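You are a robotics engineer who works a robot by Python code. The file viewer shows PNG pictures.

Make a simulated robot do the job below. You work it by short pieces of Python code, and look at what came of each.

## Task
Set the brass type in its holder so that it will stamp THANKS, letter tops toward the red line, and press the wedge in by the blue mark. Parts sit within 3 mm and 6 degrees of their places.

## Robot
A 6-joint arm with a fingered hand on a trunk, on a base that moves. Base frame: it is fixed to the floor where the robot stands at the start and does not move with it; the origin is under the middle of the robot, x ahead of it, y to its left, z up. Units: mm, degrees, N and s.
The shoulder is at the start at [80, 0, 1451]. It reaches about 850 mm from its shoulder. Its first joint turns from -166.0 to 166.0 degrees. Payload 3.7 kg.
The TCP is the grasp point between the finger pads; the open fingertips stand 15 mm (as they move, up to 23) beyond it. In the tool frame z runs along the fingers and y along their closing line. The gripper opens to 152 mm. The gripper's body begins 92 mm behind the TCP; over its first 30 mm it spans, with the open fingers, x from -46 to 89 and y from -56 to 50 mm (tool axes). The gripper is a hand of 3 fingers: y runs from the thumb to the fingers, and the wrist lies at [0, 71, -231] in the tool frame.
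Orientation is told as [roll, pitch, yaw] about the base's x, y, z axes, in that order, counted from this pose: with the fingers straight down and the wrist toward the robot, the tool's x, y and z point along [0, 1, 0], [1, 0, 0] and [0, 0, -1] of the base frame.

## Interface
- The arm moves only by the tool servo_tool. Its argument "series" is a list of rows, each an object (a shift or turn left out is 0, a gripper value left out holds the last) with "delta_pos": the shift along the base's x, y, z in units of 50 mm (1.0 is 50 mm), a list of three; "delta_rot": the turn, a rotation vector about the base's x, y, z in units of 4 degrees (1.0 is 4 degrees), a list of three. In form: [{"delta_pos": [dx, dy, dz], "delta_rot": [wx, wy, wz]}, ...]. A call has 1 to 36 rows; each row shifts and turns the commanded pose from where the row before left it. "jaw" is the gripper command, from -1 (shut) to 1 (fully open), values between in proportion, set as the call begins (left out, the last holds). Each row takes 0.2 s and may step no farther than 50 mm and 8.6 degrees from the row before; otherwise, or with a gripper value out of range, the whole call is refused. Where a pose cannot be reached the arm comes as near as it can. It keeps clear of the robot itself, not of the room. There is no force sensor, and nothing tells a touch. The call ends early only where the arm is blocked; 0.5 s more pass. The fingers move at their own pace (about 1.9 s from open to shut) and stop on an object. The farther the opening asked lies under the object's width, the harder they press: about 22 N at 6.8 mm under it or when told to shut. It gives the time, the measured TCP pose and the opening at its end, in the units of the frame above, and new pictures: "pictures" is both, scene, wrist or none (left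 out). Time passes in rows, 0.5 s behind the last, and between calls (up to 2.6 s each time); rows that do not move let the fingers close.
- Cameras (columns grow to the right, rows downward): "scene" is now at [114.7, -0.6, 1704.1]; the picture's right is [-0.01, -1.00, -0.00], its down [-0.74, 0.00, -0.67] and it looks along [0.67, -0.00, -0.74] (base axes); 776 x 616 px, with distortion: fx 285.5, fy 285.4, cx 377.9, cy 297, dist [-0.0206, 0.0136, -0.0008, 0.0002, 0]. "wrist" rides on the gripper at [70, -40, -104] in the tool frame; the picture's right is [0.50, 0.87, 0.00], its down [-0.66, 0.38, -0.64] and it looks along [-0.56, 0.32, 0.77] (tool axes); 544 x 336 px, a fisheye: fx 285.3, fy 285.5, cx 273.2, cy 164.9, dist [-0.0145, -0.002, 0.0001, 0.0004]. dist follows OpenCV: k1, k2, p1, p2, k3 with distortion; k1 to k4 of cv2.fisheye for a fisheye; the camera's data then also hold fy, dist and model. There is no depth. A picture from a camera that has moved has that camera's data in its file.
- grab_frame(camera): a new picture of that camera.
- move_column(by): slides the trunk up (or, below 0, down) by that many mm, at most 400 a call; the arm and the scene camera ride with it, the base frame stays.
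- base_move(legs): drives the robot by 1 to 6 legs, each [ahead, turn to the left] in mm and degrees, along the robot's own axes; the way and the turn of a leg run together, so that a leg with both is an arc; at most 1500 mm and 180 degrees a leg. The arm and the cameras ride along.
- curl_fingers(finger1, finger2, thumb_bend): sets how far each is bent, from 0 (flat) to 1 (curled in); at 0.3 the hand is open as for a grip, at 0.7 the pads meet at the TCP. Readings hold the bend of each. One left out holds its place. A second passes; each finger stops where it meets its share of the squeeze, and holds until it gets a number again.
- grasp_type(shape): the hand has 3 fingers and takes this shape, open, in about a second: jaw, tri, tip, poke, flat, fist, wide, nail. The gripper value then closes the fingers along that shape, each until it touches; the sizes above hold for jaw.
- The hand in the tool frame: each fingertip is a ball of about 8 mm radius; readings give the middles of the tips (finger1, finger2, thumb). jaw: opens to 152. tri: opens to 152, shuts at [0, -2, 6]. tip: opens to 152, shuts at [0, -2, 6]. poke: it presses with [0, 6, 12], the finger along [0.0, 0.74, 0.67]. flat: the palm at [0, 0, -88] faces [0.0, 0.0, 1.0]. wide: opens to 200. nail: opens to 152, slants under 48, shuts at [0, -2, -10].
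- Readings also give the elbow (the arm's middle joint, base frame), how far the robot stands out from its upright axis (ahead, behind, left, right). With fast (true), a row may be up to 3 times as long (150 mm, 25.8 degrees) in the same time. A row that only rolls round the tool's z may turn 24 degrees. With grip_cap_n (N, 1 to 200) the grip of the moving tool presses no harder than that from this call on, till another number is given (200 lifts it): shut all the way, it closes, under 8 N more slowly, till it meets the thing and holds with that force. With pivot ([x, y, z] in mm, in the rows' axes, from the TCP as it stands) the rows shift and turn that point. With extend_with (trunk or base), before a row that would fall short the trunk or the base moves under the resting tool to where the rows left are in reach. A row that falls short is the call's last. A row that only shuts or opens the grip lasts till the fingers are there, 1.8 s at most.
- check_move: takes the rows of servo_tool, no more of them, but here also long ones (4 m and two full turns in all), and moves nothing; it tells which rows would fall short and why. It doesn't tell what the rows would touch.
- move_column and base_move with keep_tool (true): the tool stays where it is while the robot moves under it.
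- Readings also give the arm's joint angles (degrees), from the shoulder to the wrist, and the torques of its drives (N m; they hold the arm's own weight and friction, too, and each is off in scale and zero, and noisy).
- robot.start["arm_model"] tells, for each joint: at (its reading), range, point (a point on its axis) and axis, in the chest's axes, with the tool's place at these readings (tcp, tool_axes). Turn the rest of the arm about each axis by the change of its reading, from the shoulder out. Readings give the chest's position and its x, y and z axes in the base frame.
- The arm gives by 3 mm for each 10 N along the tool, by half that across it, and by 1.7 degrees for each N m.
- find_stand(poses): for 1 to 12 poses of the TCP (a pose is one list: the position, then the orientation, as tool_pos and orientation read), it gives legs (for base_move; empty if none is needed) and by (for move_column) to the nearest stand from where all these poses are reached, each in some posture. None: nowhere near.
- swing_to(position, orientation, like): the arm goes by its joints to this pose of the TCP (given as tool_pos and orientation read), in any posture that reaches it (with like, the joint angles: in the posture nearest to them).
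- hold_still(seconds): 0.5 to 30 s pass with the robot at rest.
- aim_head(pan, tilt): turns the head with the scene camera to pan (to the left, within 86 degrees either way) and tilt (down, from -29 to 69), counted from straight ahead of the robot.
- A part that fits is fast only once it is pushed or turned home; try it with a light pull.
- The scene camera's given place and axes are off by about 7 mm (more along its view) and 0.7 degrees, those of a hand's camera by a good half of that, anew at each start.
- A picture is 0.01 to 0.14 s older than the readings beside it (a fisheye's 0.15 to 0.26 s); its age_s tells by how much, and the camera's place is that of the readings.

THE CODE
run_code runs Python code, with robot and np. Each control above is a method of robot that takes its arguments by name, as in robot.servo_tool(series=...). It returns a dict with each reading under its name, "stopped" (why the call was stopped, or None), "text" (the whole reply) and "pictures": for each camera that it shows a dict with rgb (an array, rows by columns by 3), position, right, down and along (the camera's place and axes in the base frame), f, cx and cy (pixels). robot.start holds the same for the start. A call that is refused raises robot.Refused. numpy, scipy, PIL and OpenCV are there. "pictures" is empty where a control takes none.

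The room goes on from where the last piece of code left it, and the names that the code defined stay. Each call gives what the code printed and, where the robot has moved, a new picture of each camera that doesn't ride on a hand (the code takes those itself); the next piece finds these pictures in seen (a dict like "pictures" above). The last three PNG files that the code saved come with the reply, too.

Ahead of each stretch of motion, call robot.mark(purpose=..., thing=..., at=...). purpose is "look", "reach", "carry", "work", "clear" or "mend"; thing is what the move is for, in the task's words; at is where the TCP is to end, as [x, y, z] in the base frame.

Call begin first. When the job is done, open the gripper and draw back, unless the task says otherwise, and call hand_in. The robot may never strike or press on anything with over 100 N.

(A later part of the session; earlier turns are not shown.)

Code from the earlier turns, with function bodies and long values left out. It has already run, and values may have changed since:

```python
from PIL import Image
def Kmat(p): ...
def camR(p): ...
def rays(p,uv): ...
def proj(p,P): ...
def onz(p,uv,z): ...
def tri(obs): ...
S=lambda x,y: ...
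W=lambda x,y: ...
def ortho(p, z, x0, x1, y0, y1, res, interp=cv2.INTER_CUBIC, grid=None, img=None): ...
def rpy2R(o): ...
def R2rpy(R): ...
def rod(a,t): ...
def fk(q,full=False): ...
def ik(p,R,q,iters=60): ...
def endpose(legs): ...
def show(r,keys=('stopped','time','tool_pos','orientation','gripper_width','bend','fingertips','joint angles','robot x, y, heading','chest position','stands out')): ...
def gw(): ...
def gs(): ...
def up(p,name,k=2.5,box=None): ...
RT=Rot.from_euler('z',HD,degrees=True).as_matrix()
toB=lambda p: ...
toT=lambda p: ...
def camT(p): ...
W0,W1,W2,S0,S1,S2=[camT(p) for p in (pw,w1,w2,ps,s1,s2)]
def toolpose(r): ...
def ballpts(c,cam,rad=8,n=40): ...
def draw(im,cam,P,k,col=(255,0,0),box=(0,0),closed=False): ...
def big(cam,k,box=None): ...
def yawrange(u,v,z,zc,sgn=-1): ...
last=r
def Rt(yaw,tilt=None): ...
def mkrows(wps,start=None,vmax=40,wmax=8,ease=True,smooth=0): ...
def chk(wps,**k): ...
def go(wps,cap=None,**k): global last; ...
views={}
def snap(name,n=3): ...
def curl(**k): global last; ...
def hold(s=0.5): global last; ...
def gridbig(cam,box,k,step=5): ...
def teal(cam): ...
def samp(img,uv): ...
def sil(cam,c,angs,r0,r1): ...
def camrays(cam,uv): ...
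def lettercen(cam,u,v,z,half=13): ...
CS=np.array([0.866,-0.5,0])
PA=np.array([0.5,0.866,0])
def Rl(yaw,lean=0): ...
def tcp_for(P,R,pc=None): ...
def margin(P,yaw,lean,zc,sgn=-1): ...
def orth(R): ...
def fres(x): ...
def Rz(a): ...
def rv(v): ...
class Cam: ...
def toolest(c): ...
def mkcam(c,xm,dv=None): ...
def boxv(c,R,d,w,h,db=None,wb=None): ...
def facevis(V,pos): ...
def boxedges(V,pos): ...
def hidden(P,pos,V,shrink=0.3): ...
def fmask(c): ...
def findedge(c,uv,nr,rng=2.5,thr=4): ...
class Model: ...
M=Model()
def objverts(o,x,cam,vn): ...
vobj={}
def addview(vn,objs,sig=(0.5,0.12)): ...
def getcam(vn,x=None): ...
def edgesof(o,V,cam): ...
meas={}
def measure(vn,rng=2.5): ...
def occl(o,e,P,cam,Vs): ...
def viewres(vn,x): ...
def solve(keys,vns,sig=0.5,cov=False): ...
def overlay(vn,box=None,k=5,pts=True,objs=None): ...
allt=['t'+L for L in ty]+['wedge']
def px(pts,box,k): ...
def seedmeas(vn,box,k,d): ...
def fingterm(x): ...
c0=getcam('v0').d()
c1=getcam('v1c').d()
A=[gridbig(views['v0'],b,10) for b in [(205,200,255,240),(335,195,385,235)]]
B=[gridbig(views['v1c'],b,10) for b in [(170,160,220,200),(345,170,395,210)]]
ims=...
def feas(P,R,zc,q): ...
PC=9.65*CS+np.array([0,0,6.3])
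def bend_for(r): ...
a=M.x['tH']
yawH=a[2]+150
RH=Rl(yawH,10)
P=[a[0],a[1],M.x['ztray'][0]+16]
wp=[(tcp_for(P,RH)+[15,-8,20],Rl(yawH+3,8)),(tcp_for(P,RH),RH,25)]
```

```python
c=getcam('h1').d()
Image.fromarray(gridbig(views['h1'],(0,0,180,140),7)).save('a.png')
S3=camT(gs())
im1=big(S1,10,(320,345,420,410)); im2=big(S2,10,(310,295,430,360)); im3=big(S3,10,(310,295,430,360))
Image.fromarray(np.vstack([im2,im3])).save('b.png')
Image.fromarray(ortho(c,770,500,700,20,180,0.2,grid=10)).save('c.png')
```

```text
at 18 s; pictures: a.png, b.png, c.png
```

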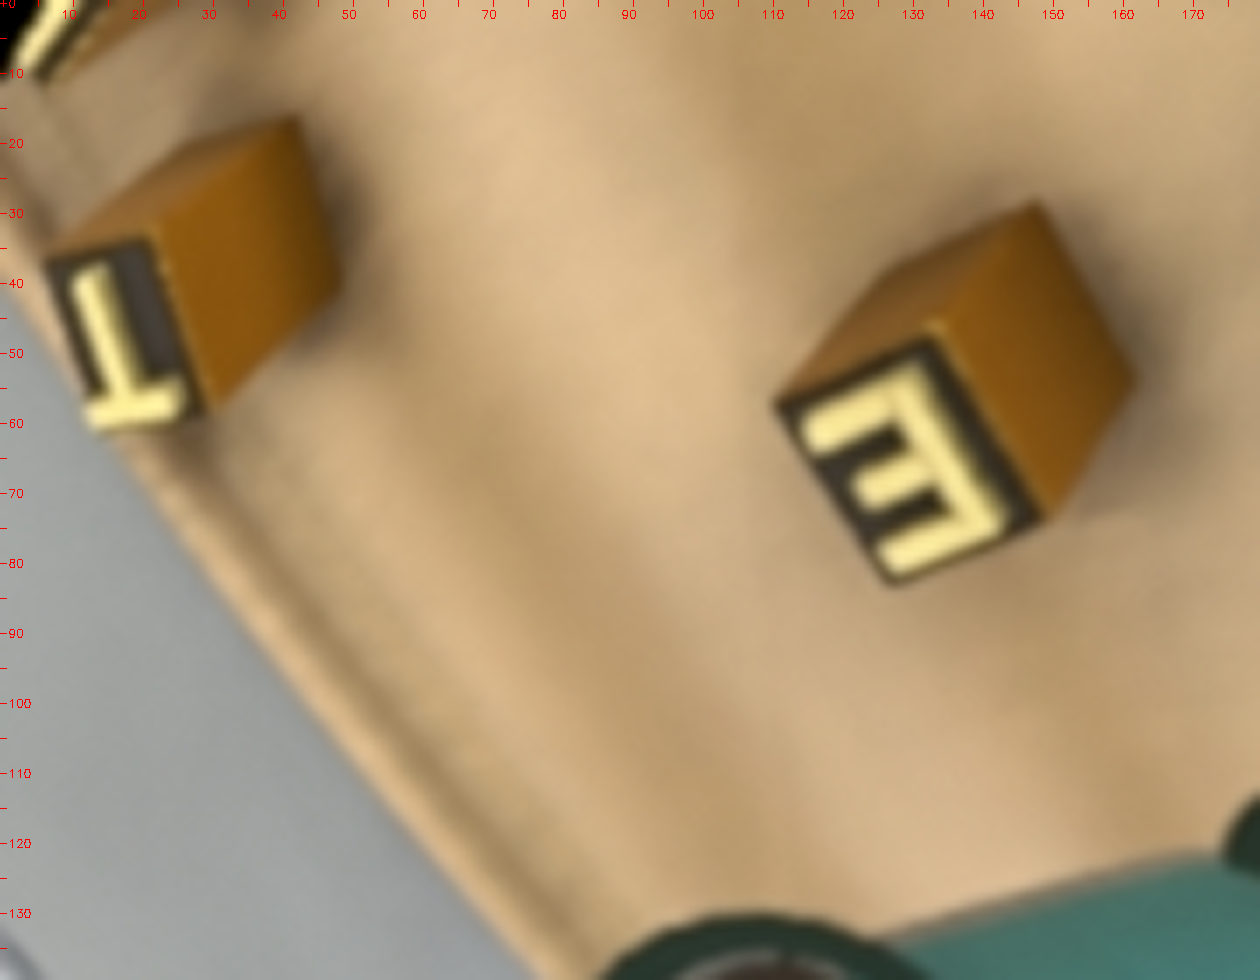

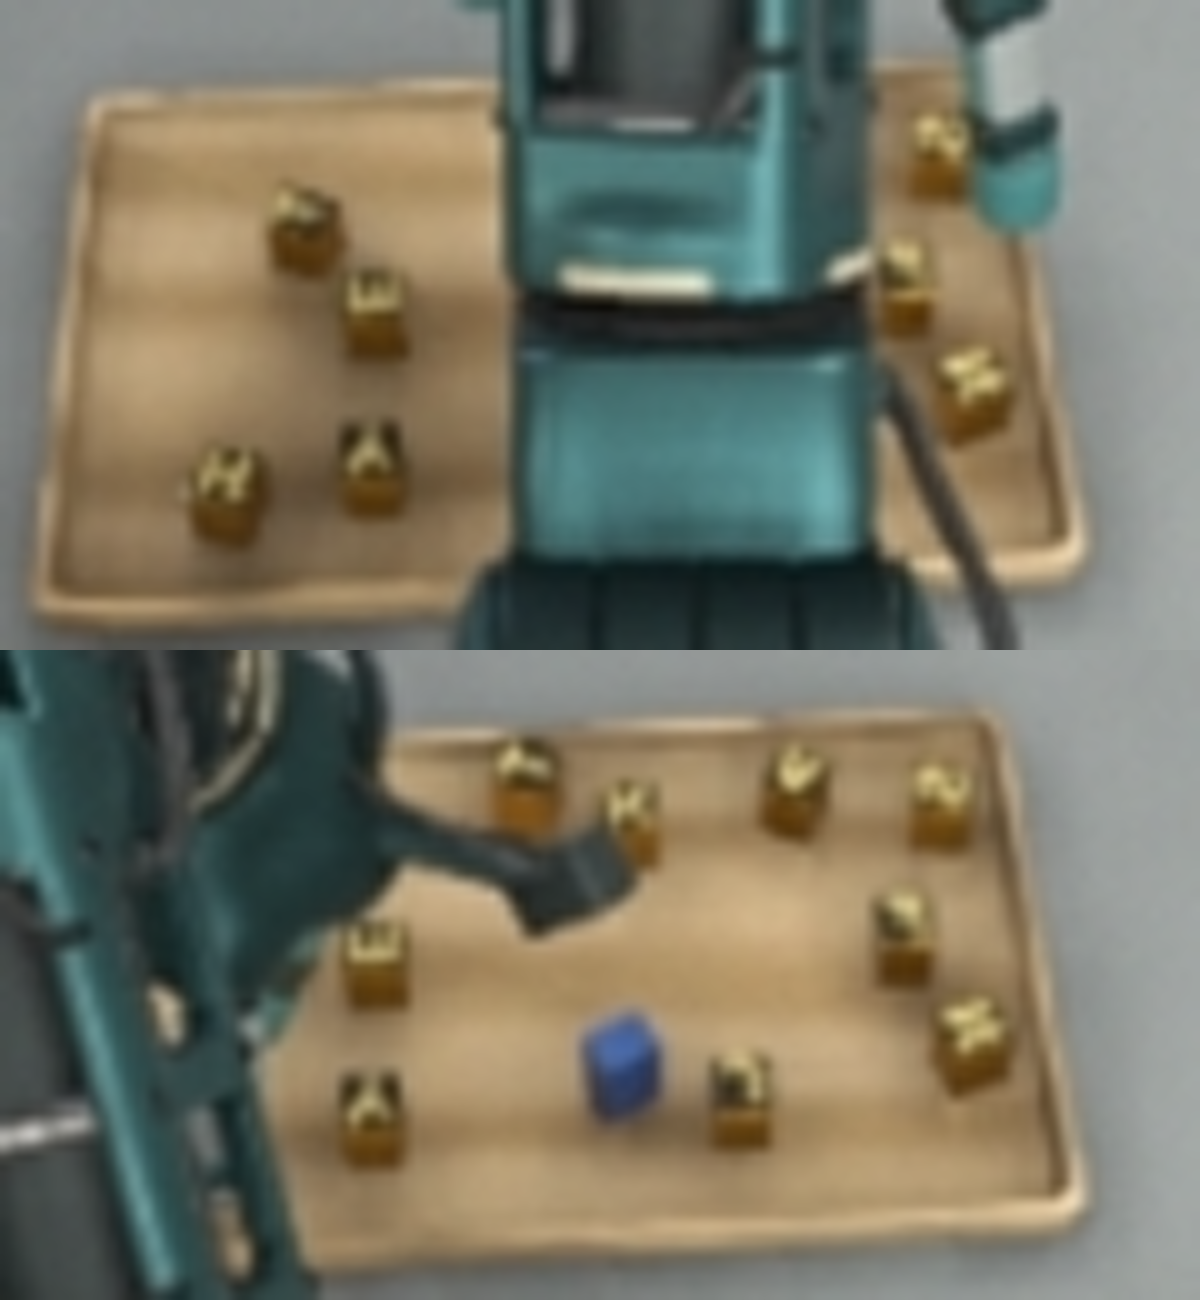

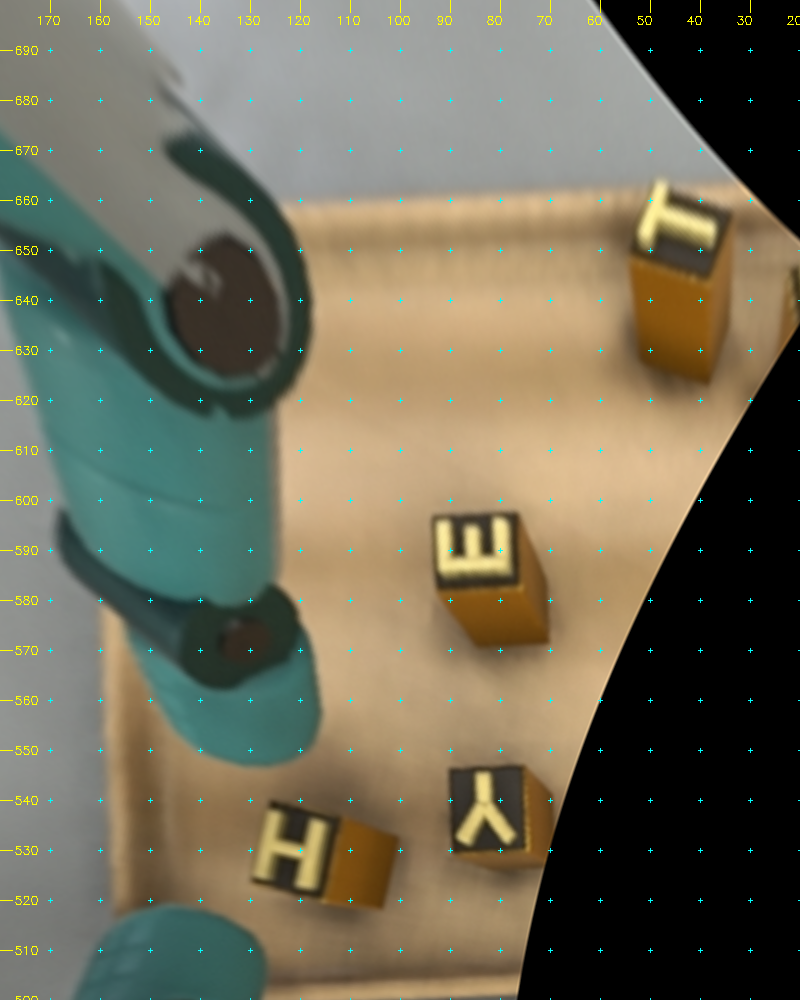

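```python
M.add('tT2',[653.5,43.5,69],10)
vobj['h1']=['tT2','tE','tY','tH','tK']
# wedge: fit only its top and the upper part of its sides
_edgesof=edgesof
def edgesof(o,V,cam):
    es=_edgesof(o,V,cam)
    if o=='wedge': es=[e for e in es if max(e)<4]
    return es
M.x['wedge'][6:8]=M.x['wedge'][4:6]
BAv=['v0','v1c','h1']
for it in range(3):
    for vn in BAv: measure(vn,2.5 if it==0 else 1.5)
    solve(list(M.x),BAv,cov=it==2)
Image.fromarray(overlay('h1',(0,0,360,160),4)).save('a.png')
def pinchnow(vn,pair=(0,2)):
    cam=getcam(vn); t=views[vn]['tips']; return cam.tp+cam.tR@PC, [cam.tp+cam.tR@t[i] for i in pair]
print(pinchnow('h1'))
```

```text
mount [-0.13  2.26  1.13 -0.24 -0.43 -0.16] +- [0.93 0.63 1.38 0.12 0.15 0.11]
fing [10.85  3.43  5.41  6.48  1.13] +- [0.31 1.19 1.19 0.63 1.23]
dims [17.36 15.07 21.64] +- [0.09 0.09 0.17]
ztray [769.73] +- [1.38]
tT [620.15 108.36  68.66] +- [0.42 1.09 0.83]
tE [590.26  85.94  92.71] +- [0.4  1.07 0.54]
tY [538.33  83.61 181.91] +- [0.42 1.09 0.54]
tH [530.03 122.09 -12.88] +- [0.45 1.12 0.53]
tK [640.24  14.33 187.55] +- [0.44 1.09 0.87]
tA [652.35 -35.66 150.46] +- [0.49 1.13 1.25]
tJ [542.74 -16.51 183.23] +- [0.47 1.13 1.24]
tF [597.75 -64.38   0.75] +- [0.5  1.17 1.37]
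tS [646.4  -77.69  84.49] +- [0.54 1.19 1.65]
tN [560.72 -80.74 109.88] +- [0.52 1.22 1.46]
wedge [550.84  15.78 120.74 778.5   17.46  13.39  18.5   11.    35.  ] +- [ 0.51  1.13  0.89  1.52  0.21  0.21  5.    5.   10.  ]
dv_v0 [-0.16 -0.28 -0.36 -0.02  0.02  0.03] +- [0.4  0.44 0.41 0.1  0.11 0.09]
dv_v1c [ 0.41  0.03 -0.38  0.04 -0.02 -0.03] +- [0.38 0.34 0.37 0.11 0.11 0.09]
dv_h1 [-0.23  0.25  0.71  0.07 -0.01  0.02] +- [0.44 0.42 0.41 0.11 0.11 0.1 ]
tT2 [654.31  44.66  70.19] +- [0.6  1.08 0.71]
rms {'v0': 0.43, 'v1c': 0.33, 'h1': 0.43}
(array([529.84, 125.39, 787.14]), [array([509.31, 127.61, 786.97]), array([549.79, 119.  , 787.48])])
at 18 s; pictures: a.png
```

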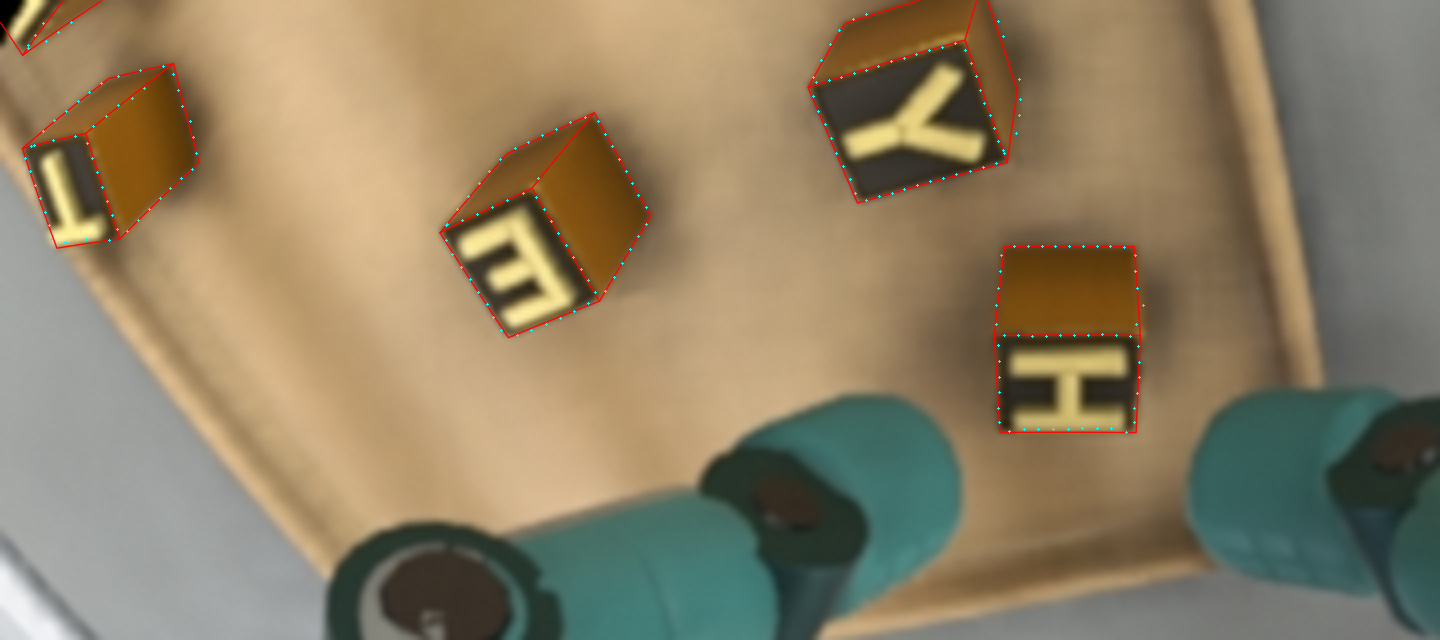

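```python
def mv(steps,cap=None,wait=1,pivot=None):
    """steps: list of (shift, rotvec deg, rows) in the table frame"""
    global last
    rows=[]
    for d,w,n in steps:
        rows+=[{'delta_pos':(RT@np.array(d,float)/n/50).tolist(),'delta_rot':(RT@np.array(w,float)/n/4).tolist()}]*n
    rows+=[{'delta_pos':[0,0,0]}]*wait
    kw={} if cap is None else {'grip_cap_n':cap}
    if pivot is not None: kw['pivot']=(RT@np.array(pivot,float)).tolist()
    p0,_=toolpose(last); last=robot.servo_tool(series=rows,**kw); p,R=toolpose(last)
    print('t',last['time'],last['stopped'],'at',p,R2rpy(R),'moved',p-p0,'tips',last['fingertips'],'tq',last['joint torques'])
Z3=[0,0,0]
a=M.x['tH']; d=np.array([a[0],a[1],M.x['ztray'][0]-4.5])-pinchnow('h1')[0]; print(d)
mv([([d[0],d[1],-12],Z3,2),([0,0,d[2]+12],Z3,2)],cap=12,wait=2)
V=snap('h2'); addview('h2',['tT2','tE','tY','tH']); BAv.append('h2')
for it in range(3): measure('h2',3.5 if it==0 else 1.5); solve(['dv_h2'],['h2'])
solve(list(M.x),BAv); print(M.x['tH'],M.x['ztray'],M.x['dv_h2'],M.x['dims']); print(pinchnow('h2'))
im=overlay('h2',(130,0,410,180),5); cam=getcam('h2')
for i in(0,2): draw(im,cam.d(),ballpts(cam.tp+cam.tR@V['tips'][i],cam.d()),5,(255,255,0),np.array([130,0]))
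Image.fromarray(im).save('a.png')
```

```text
[  0.19  -3.3  -21.91]
t 19.6 None at [529.49 129.78 774.6 ] [ -8.5  -5.3 137.8] moved [ -1.84  -3.83 -20.9 ] tips [[20.6, 11.8, 6.2], [-93.3, 53.3, -6.7], [-0.5, -23.8, 5.5]] tq [1.74, 17.51, 0.75, 6.49, -0.58, 0.15, 0.14]
[529.94 122.37 -12.98] [769.76] [ 0.34  0.33 -0.44  0.05 -0.01  0.02] [17.36 15.11 21.53]
(array([529.  , 121.57, 765.47]), [array([508.47, 123.78, 765.32]), array([548.95, 115.18, 765.79])])
at 20 s; pictures: scene, a.png
```

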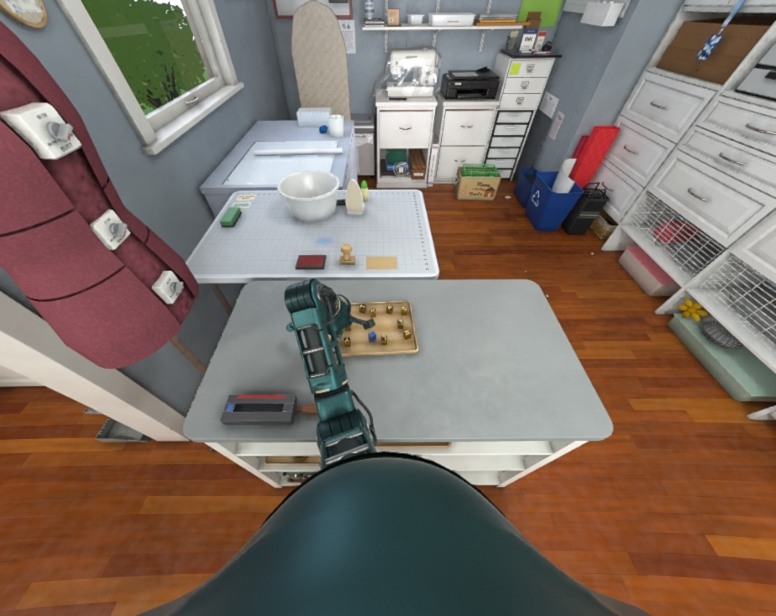

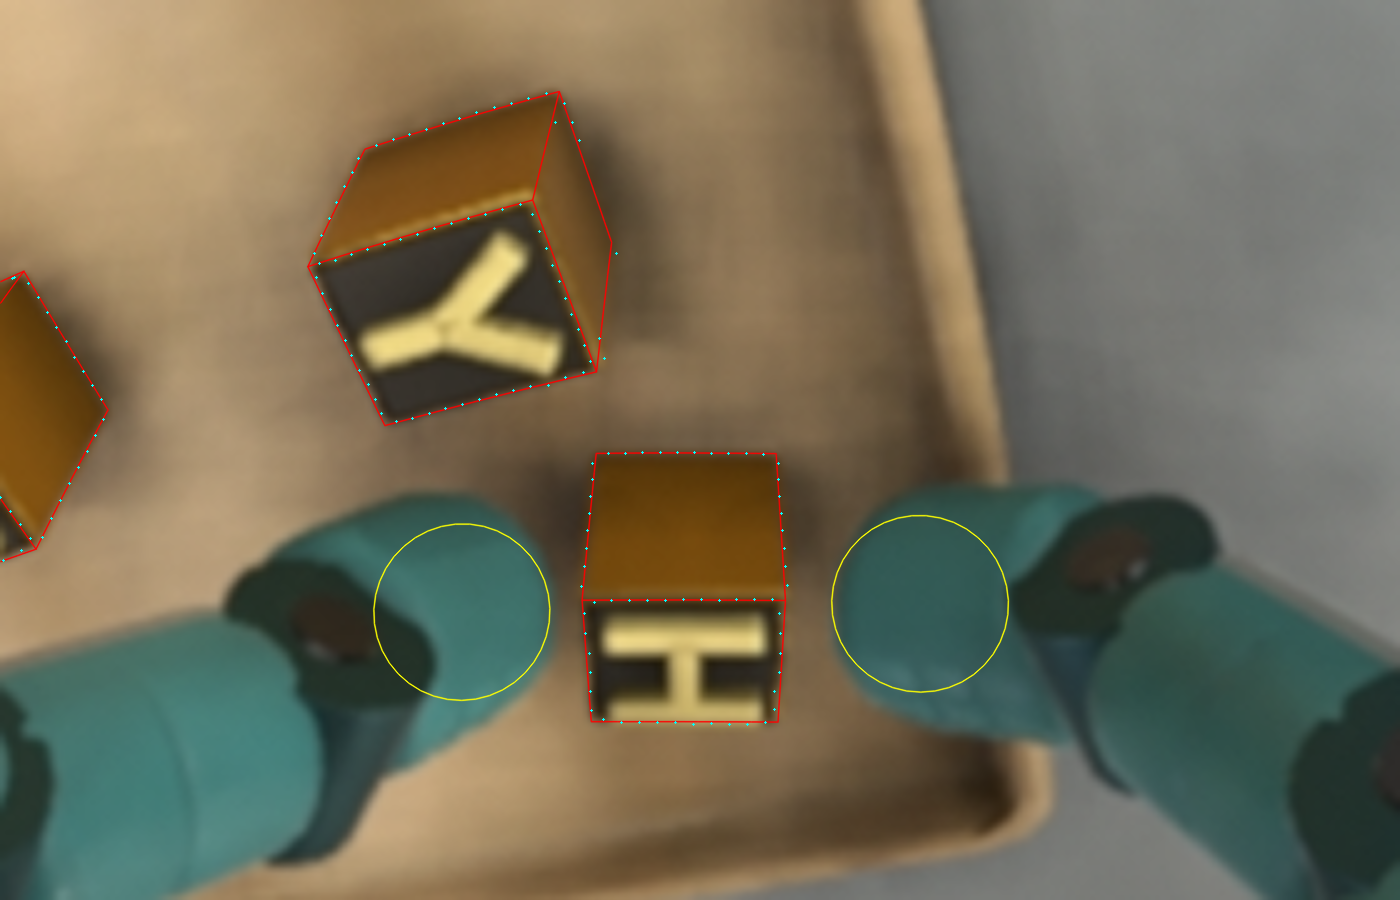

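```python
curl(finger1=0.70,thumb_bend=0.70); hold(0.5)
V=snap('h3'); addview('h3',['tT2','tE','tY','tH'])
M.x['dv_h3']=M.x['dv_h2'].copy()
def withballs(vn,box,k,pair=(0,2),objs=None,pts=True):
    im=overlay(vn,box,k,objs=objs,pts=pts); cam=getcam(vn)
    for i in pair: draw(im,cam.d(),ballpts(cam.tp+cam.tR@views[vn]['tips'][i],cam.d()),k,(255,255,0),np.array(box))
    return im
Image.fromarray(withballs('h3',(130,0,410,180),5)).save('a.png')
```

```text
t 21.0 None bend [0.59, 0.1, 0.7] tips [[22.5, 12.8, 11.7], [-93.3, 53.3, -6.7], [0.0, -7.5, 6.1]] w 14.4 at [531.11 129.82 776.  ] [ -8.5  -5.2 137.9]
t 21.5 bend [0.59, 0.1, 0.7] tips [[22.5, 12.8, 11.7], [-93.3, 53.3, -6.7], [0.0, -5.7, 5.1]] at [531.37 129.72 775.7 ] [ -8.5  -5.2 137.8]
at 22 s; pictures: scene, a.png
```

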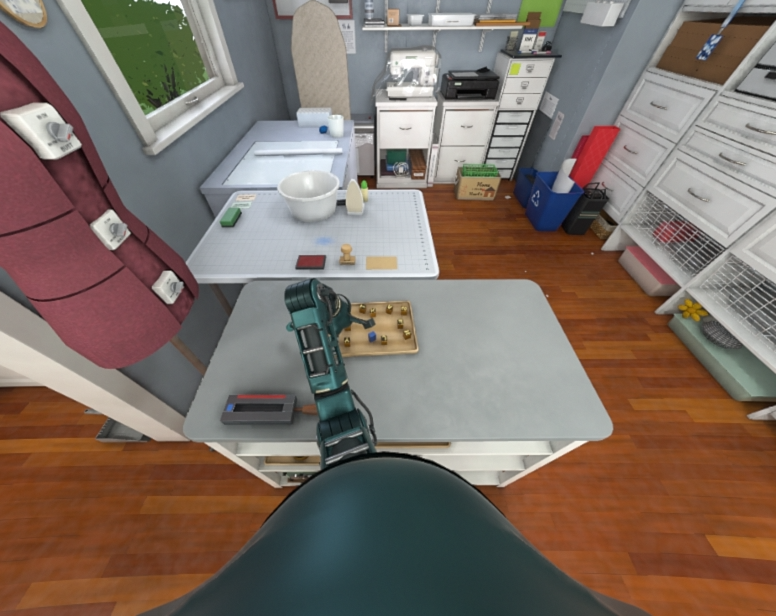

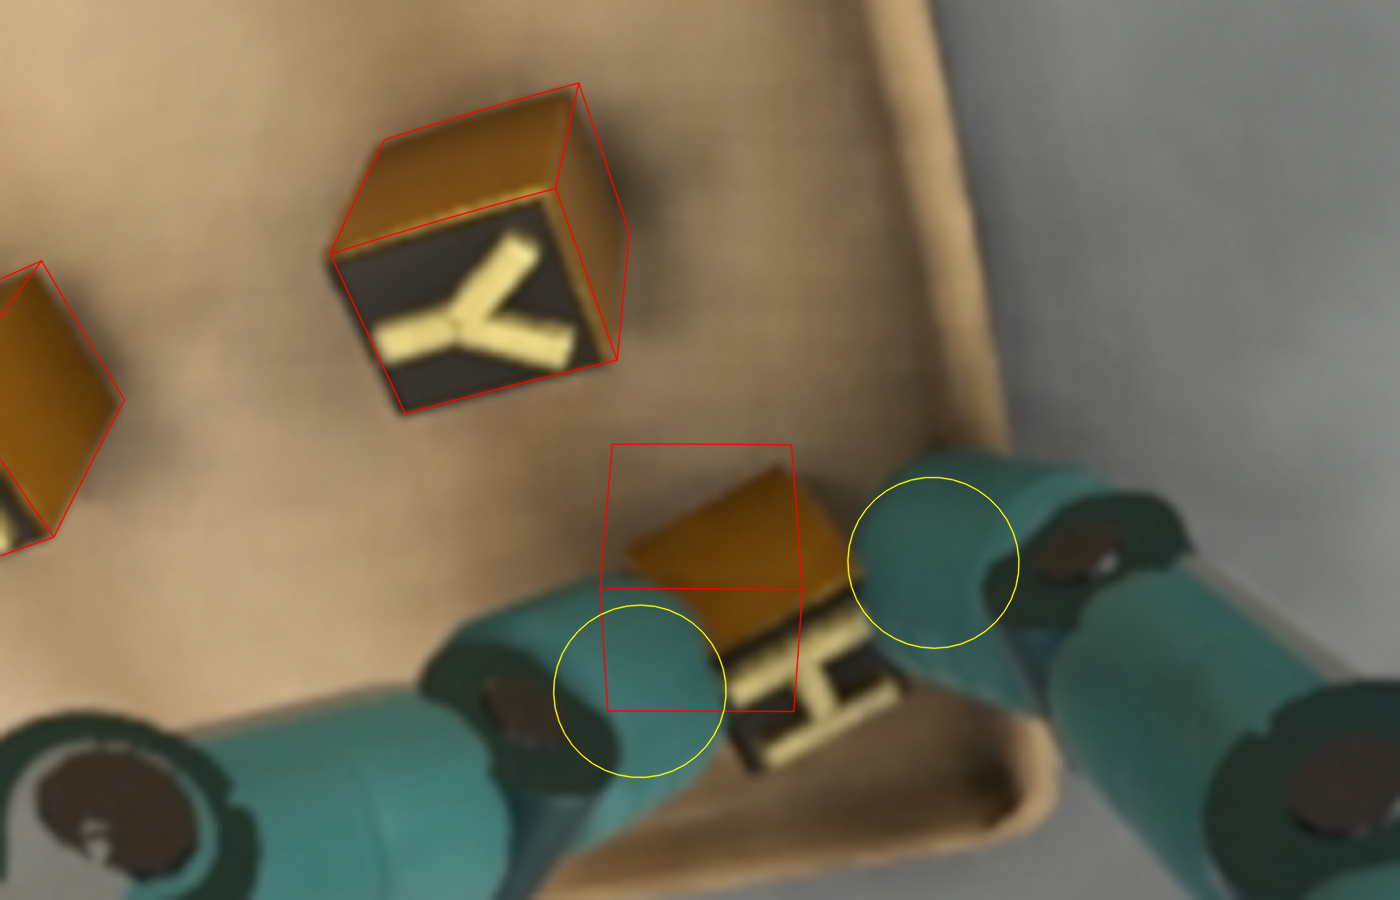

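```python
_objverts=objverts
def objverts(o,x,cam,vn):
    if o[0]=='f': a=x[o]; return boxv(a[:3],rv([a[3],a[4],0])@Rz(a[5]),*x['dims'])       # free in the world
    if o[0]=='g': a=x[o]; return cam.tp+boxv(a[:3],rv(a[3:6])@x['_R'+o].reshape(3,3),*x['dims'])@cam.tR.T   # in the hand
    return _objverts(o,x,cam,vn)
vobj['h3']=['tT2','tE','tY']
for it in range(3): measure('h3',3 if it==0 else 1.5); solve(['dv_h3'],['h3'])
M.add('fH',[523,130,770,0,0,15],[10,10,10,40,40,40]); vobj['h3']=['tT2','tE','tY','fH']
def seedpts(vn,o,d,box,k):
    rows=[]
    for j,u in d.items():
        u=px([u],box,k)[0]; rows+=[[j,j,0,*u,1,0],[j,j,0,*u,0,1]]
    meas[vn]=[(o,np.array(rows,float))]
cam=getcam('h3'); print((cam.proj(objverts('tH',M.x,cam,'h3'))-[130,0])*5)
seedpts('h3','fH',{0:(757,775),1:(712,655),2:(862,575),3:(915,688),5:(625,552),6:(778,465)},(130,0),5)
extra=[]
solve(['fH'],['h3'],sig=5); solve(['fH'],['h3'],sig=1,cov=True)
print(objverts('fH',M.x,cam,'h3')); print([cam.tp+cam.tR@t for t in views['h3']['tips']])
Image.fromarray(withballs('h3',(130,0,410,180),5)).save('a.png')
```

```text
[[597.84 711.58]
 [589.53 590.38]
 [791.17 590.91]
 [783.16 712.06]
 [608.47 563.03]
 [602.57 445.66]
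 [781.13 446.16]
 [775.01 563.49]]
fH [519.54 128.31 768.92   2.78 -23.95   4.94] +- [0.4  1.66 1.71 2.22 1.54 2.17]
rms {'h3': 0.69}
[[526.77 136.49 772.55]
 [528.11 121.44 772.37]
 [512.32 120.12 765.29]
 [510.98 135.17 765.47]
 [535.5  137.51 752.91]
 [536.84 122.46 752.73]
 [521.05 121.14 745.64]
 [519.71 136.19 745.82]]
[array([507.32, 123.6 , 760.92]), array([554.83, 231.4 , 799.79]), array([535.93, 126.42, 769.01])]
at 22 s; pictures: a.png
```

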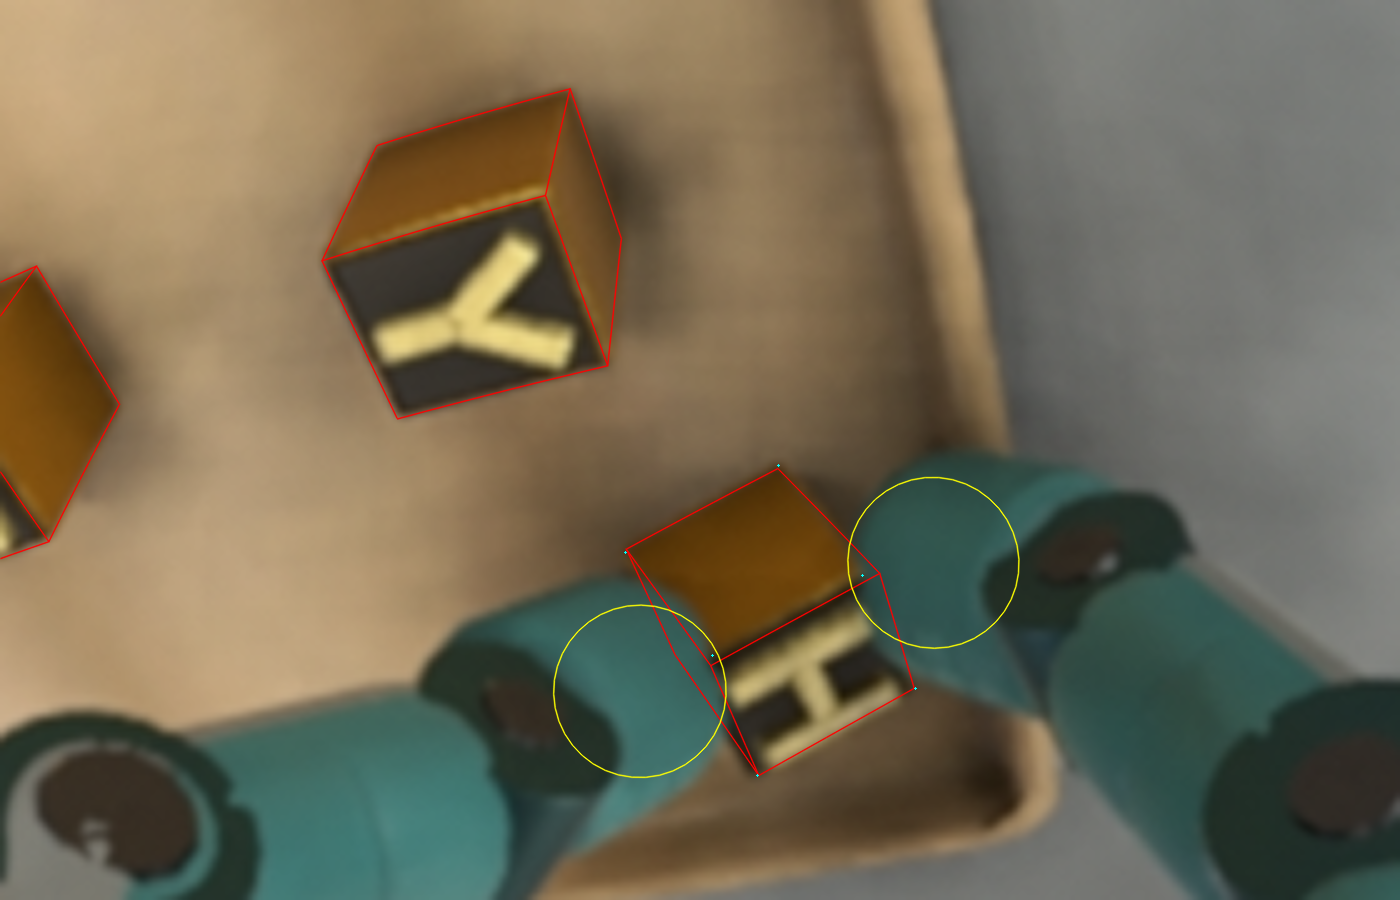

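```python
robot.mark(purpose='mend',thing='type H',at=last['tool_pos'])
curl(finger1=0.615,thumb_bend=0.615); hold(0.5)
V=snap('h4'); addview('h4',['tT2','tE','tY'])
for it in range(3): measure('h4',3 if it==0 else 1.5); solve(['dv_h4'],['h4'])
Image.fromarray(withballs('h4',(130,0,410,180),5)).save('a.png')
```

```text
t 22.8 None bend [0.58, 0.1, 0.62] tips [[26.8, 15.2, 7.9], [-93.3, 53.3, -6.7], [0.4, -22.8, 6.3]] w 31.5 at [531.24 129.77 774.2 ] [ -8.5  -5.3 137.9]
t 23.3 bend [0.61, 0.1, 0.61] tips [[23.1, 13.2, 6.0], [-93.3, 53.3, -6.7], [-0.4, -23.9, 5.9]] at [531.28 129.68 774.1 ] [ -8.5  -5.3 137.8]
at 23 s; pictures: scene, a.png
```

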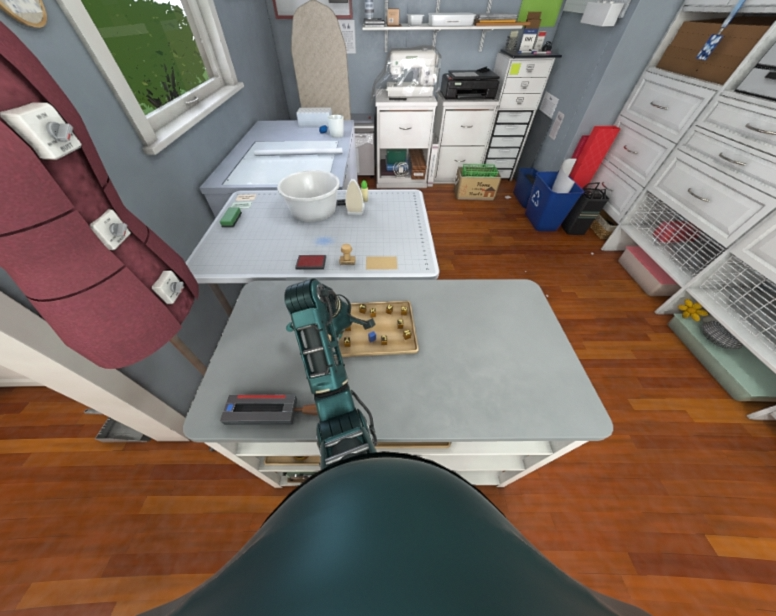

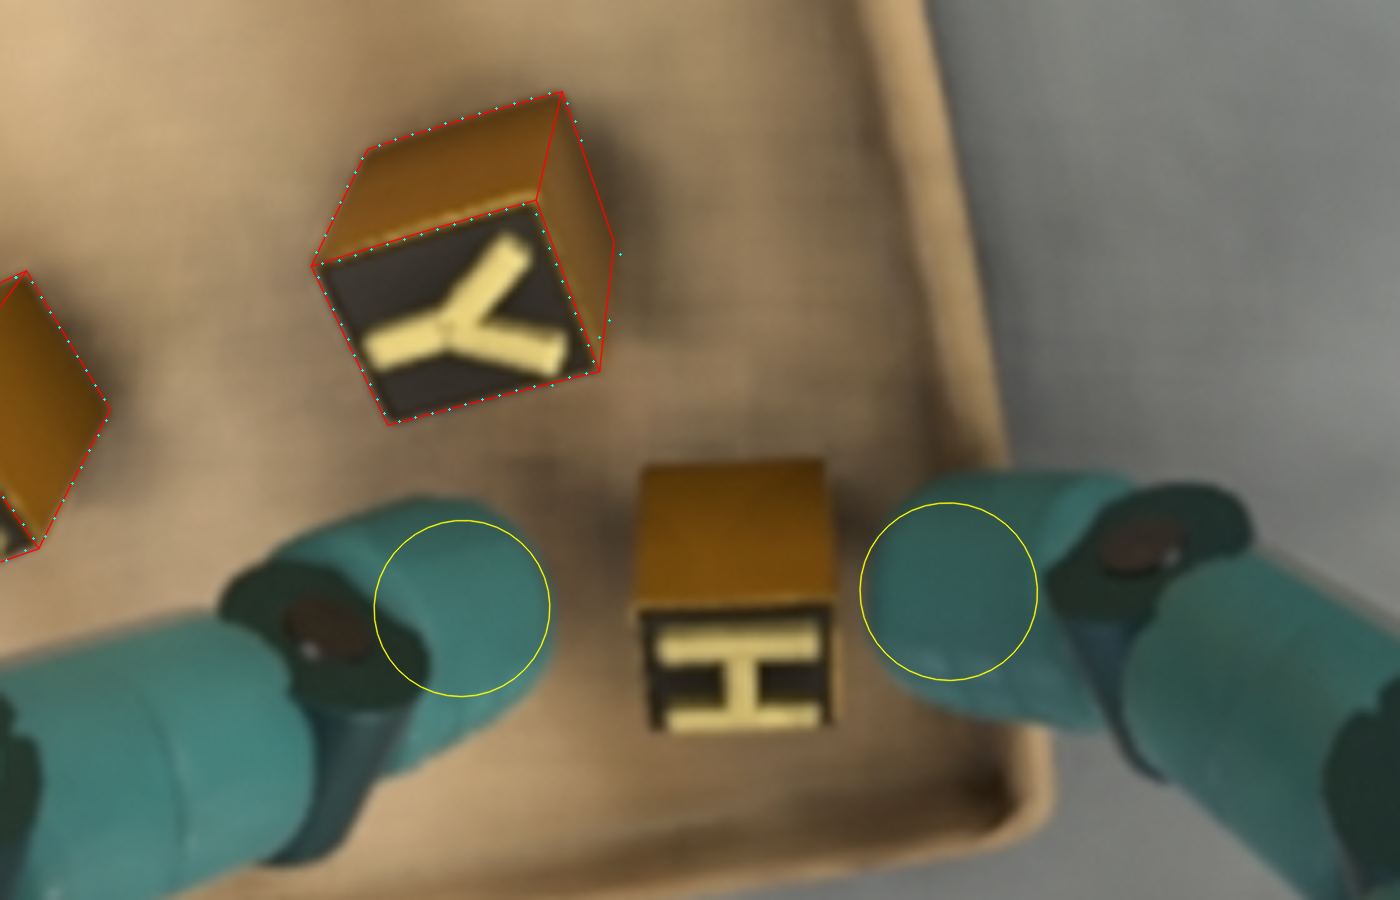

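```python
M.add('tH2',[525.5,124,-11],10); vobj['h4']=['tT2','tE','tY','tH2']
for it in range(3): measure('h4',3.5 if it==0 else 1.5); solve(['dv_h4','tH2'],['h4'])
a=M.x['tH2']; pn=pinchnow('h4')[0]; print(a,pn)
d=np.array([a[0],a[1],M.x['ztray'][0]-4.3])-pn; cam=getcam('h4'); ax=cam.tR@PA; dy=(a[2]+180-np.degrees(np.arctan2(ax[1],ax[0]))+180)%360-180; print(d,dy)
mv([(d,[0,0,dy],2)],pivot=cam.tR@PC,wait=1)
V=snap('h5'); addview('h5',vobj['h4'])
for it in range(3): measure('h5',3 if it==0 else 1.5); solve(['dv_h5'],['h5'])
print(pinchnow('h5'))
Image.fromarray(withballs('h5',(130,0,410,180),5)).save('a.png')
```

```text
[525.55 124.29  -9.51] [529.18 121.45 765.58]
[-3.64  2.84 -0.12] 2.9460804646782606
t 23.9 None at [527.91 132.7  774.5 ] [ -8.4  -5.1 140.8] moved [-3.36  3.02  0.4 ] tips [[23.1, 13.2, 6.0], [-93.3, 53.3, -6.7], [-0.2, -26.0, 5.9]] tq [1.61, 16.83, 0.45, 6.83, -0.41, 0.23, 0.11]
(array([527.1 , 122.87, 765.45]), [array([503.81, 123.13, 765.28]), array([548.83, 115.84, 765.11])])
at 24 s; pictures: scene, a.png
```

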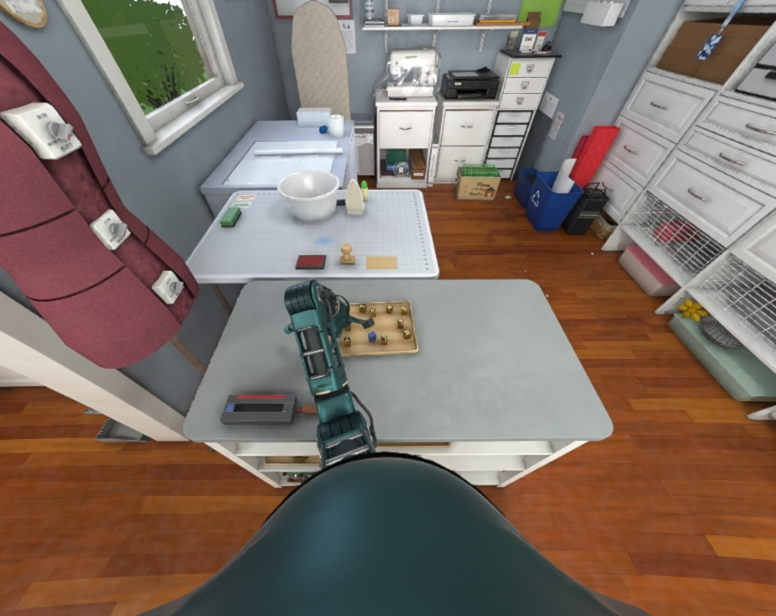

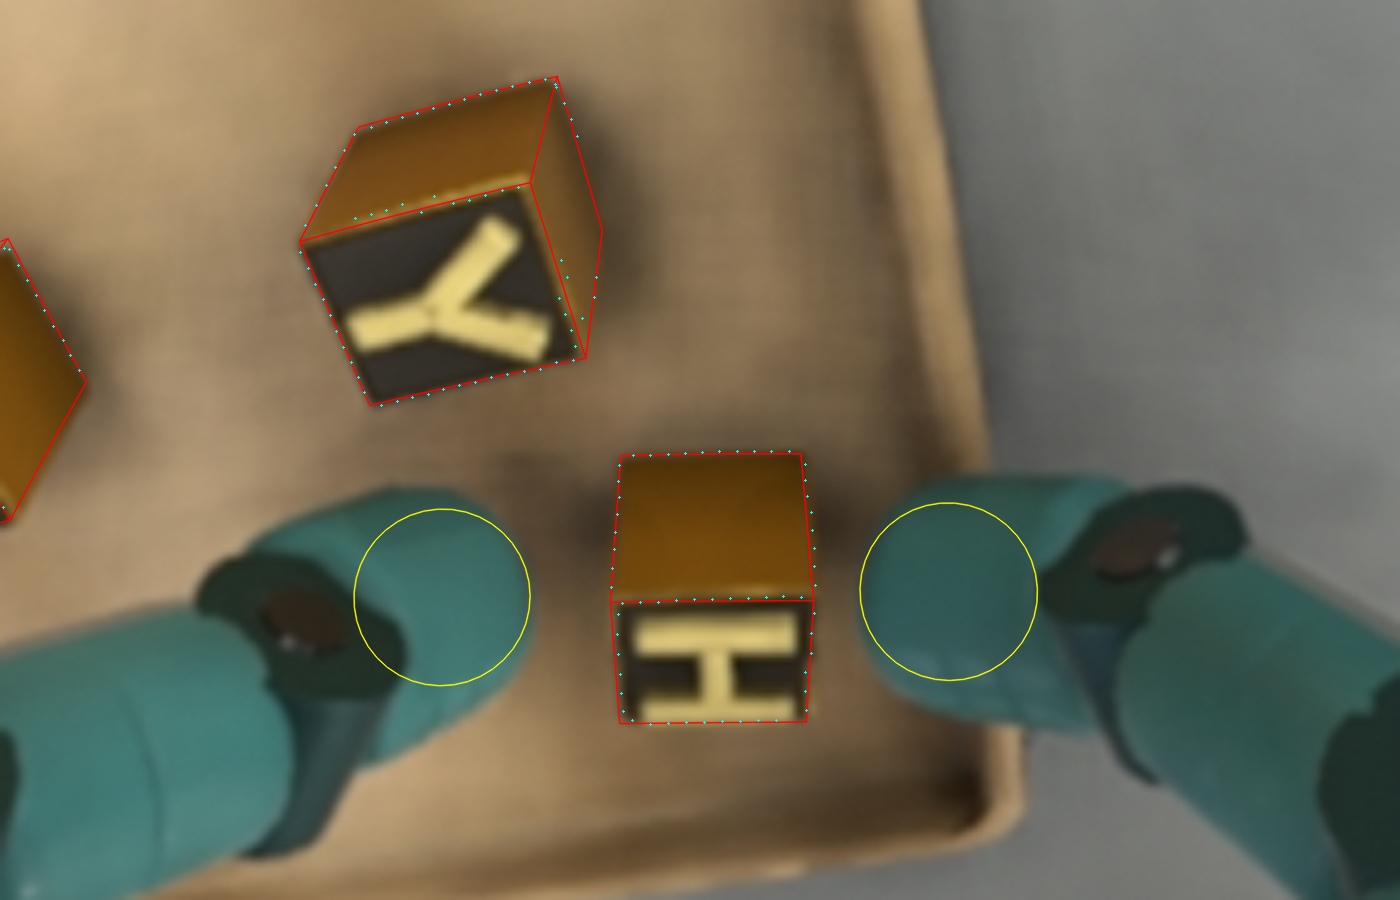

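```python
hold(0.5)
V=snap('h5'); M.x['dv_h5']=np.zeros(6)
for it in range(4): measure('h5',3.5 if it<2 else 1.5); solve(['dv_h5'],['h5'])
print(pinchnow('h5'),M.x['tH2'],M.x['dv_h5'])
def intool(vn,P): cam=getcam(vn); v=(np.array(P)-cam.tp)@cam.tR; return np.array([v@PA,v@CS,v[2]])
print('grip point in (pinch axis, camera side, z):',intool('h5',[*M.x['tH2'][:2],M.x['ztray'][0]-4.3]))
Image.fromarray(withballs('h5',(130,0,410,180),5)).save('a.png')
```

```text
t 24.4 bend [0.61, 0.1, 0.6] tips [[23.1, 13.2, 6.0], [-93.3, 53.3, -6.7], [-0.2, -26.0, 5.9]] at [527.86 132.57 774.4 ] [ -8.5  -5.2 140.8]
(array([525.94, 123.85, 765.9 ]), [array([502.65, 123.99, 765.73]), array([547.7 , 116.92, 765.56])]) [525.55 124.29  -9.51] [-0.74  0.19 -0.18  0.15  0.09  0.01]
grip point in (pinch axis, camera side, z): [0.46 9.37 6.8 ]
at 24 s; pictures: scene, a.png
```

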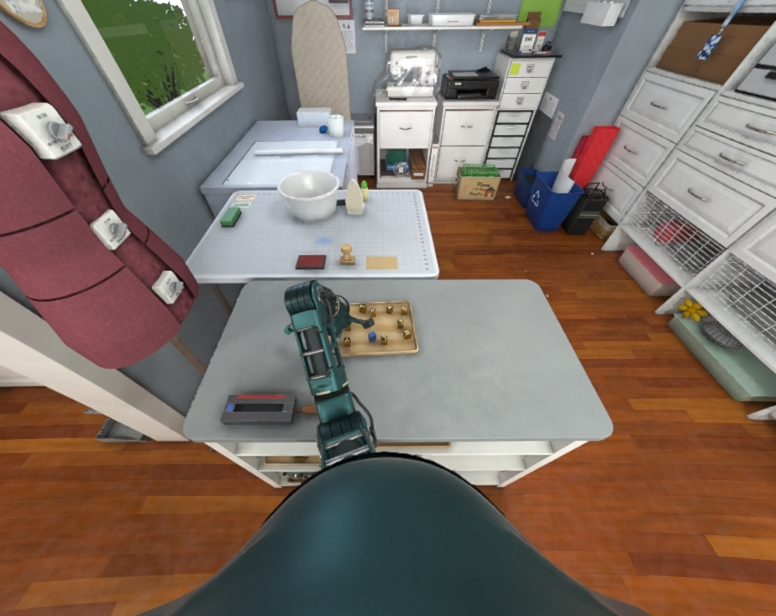

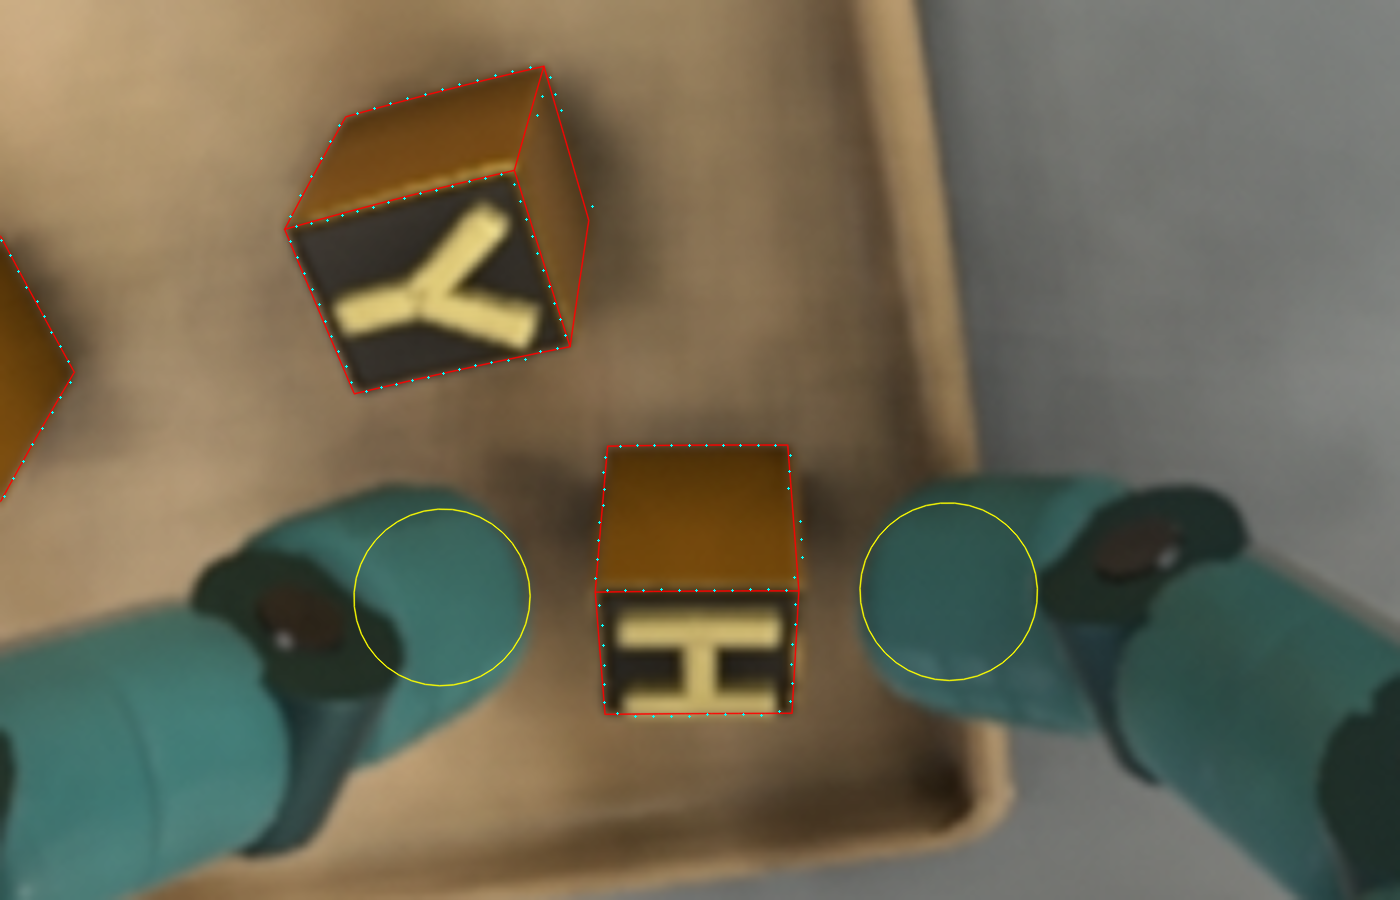

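```python
curl(finger1=0.66,thumb_bend=0.65); hold(0.5)
V=snap('h6'); addview('h6',['tT2','tE','tY'])
for it in range(3): measure('h6',3.5 if it<1 else 1.5); solve(['dv_h6'],['h6'])
Image.fromarray(withballs('h6',(130,0,410,180),5,objs=['tY','tH2'])).save('a.png')
```

```text
t 25.7 None bend [0.65, 0.1, 0.64] tips [[14.8, 7.3, 6.9], [-93.3, 53.3, -6.7], [-0.2, -18.4, 6.5]] w 15.8 at [527.95 132.61 774.2 ] [ -8.4  -5.2 140.7]
t 26.2 bend [0.65, 0.1, 0.65] tips [[14.8, 7.3, 6.9], [-93.3, 53.3, -6.7], [-0.5, -17.9, 5.9]] at [527.99 132.51 774.2 ] [ -8.4  -5.2 140.7]
at 26 s; pictures: scene, a.png
```

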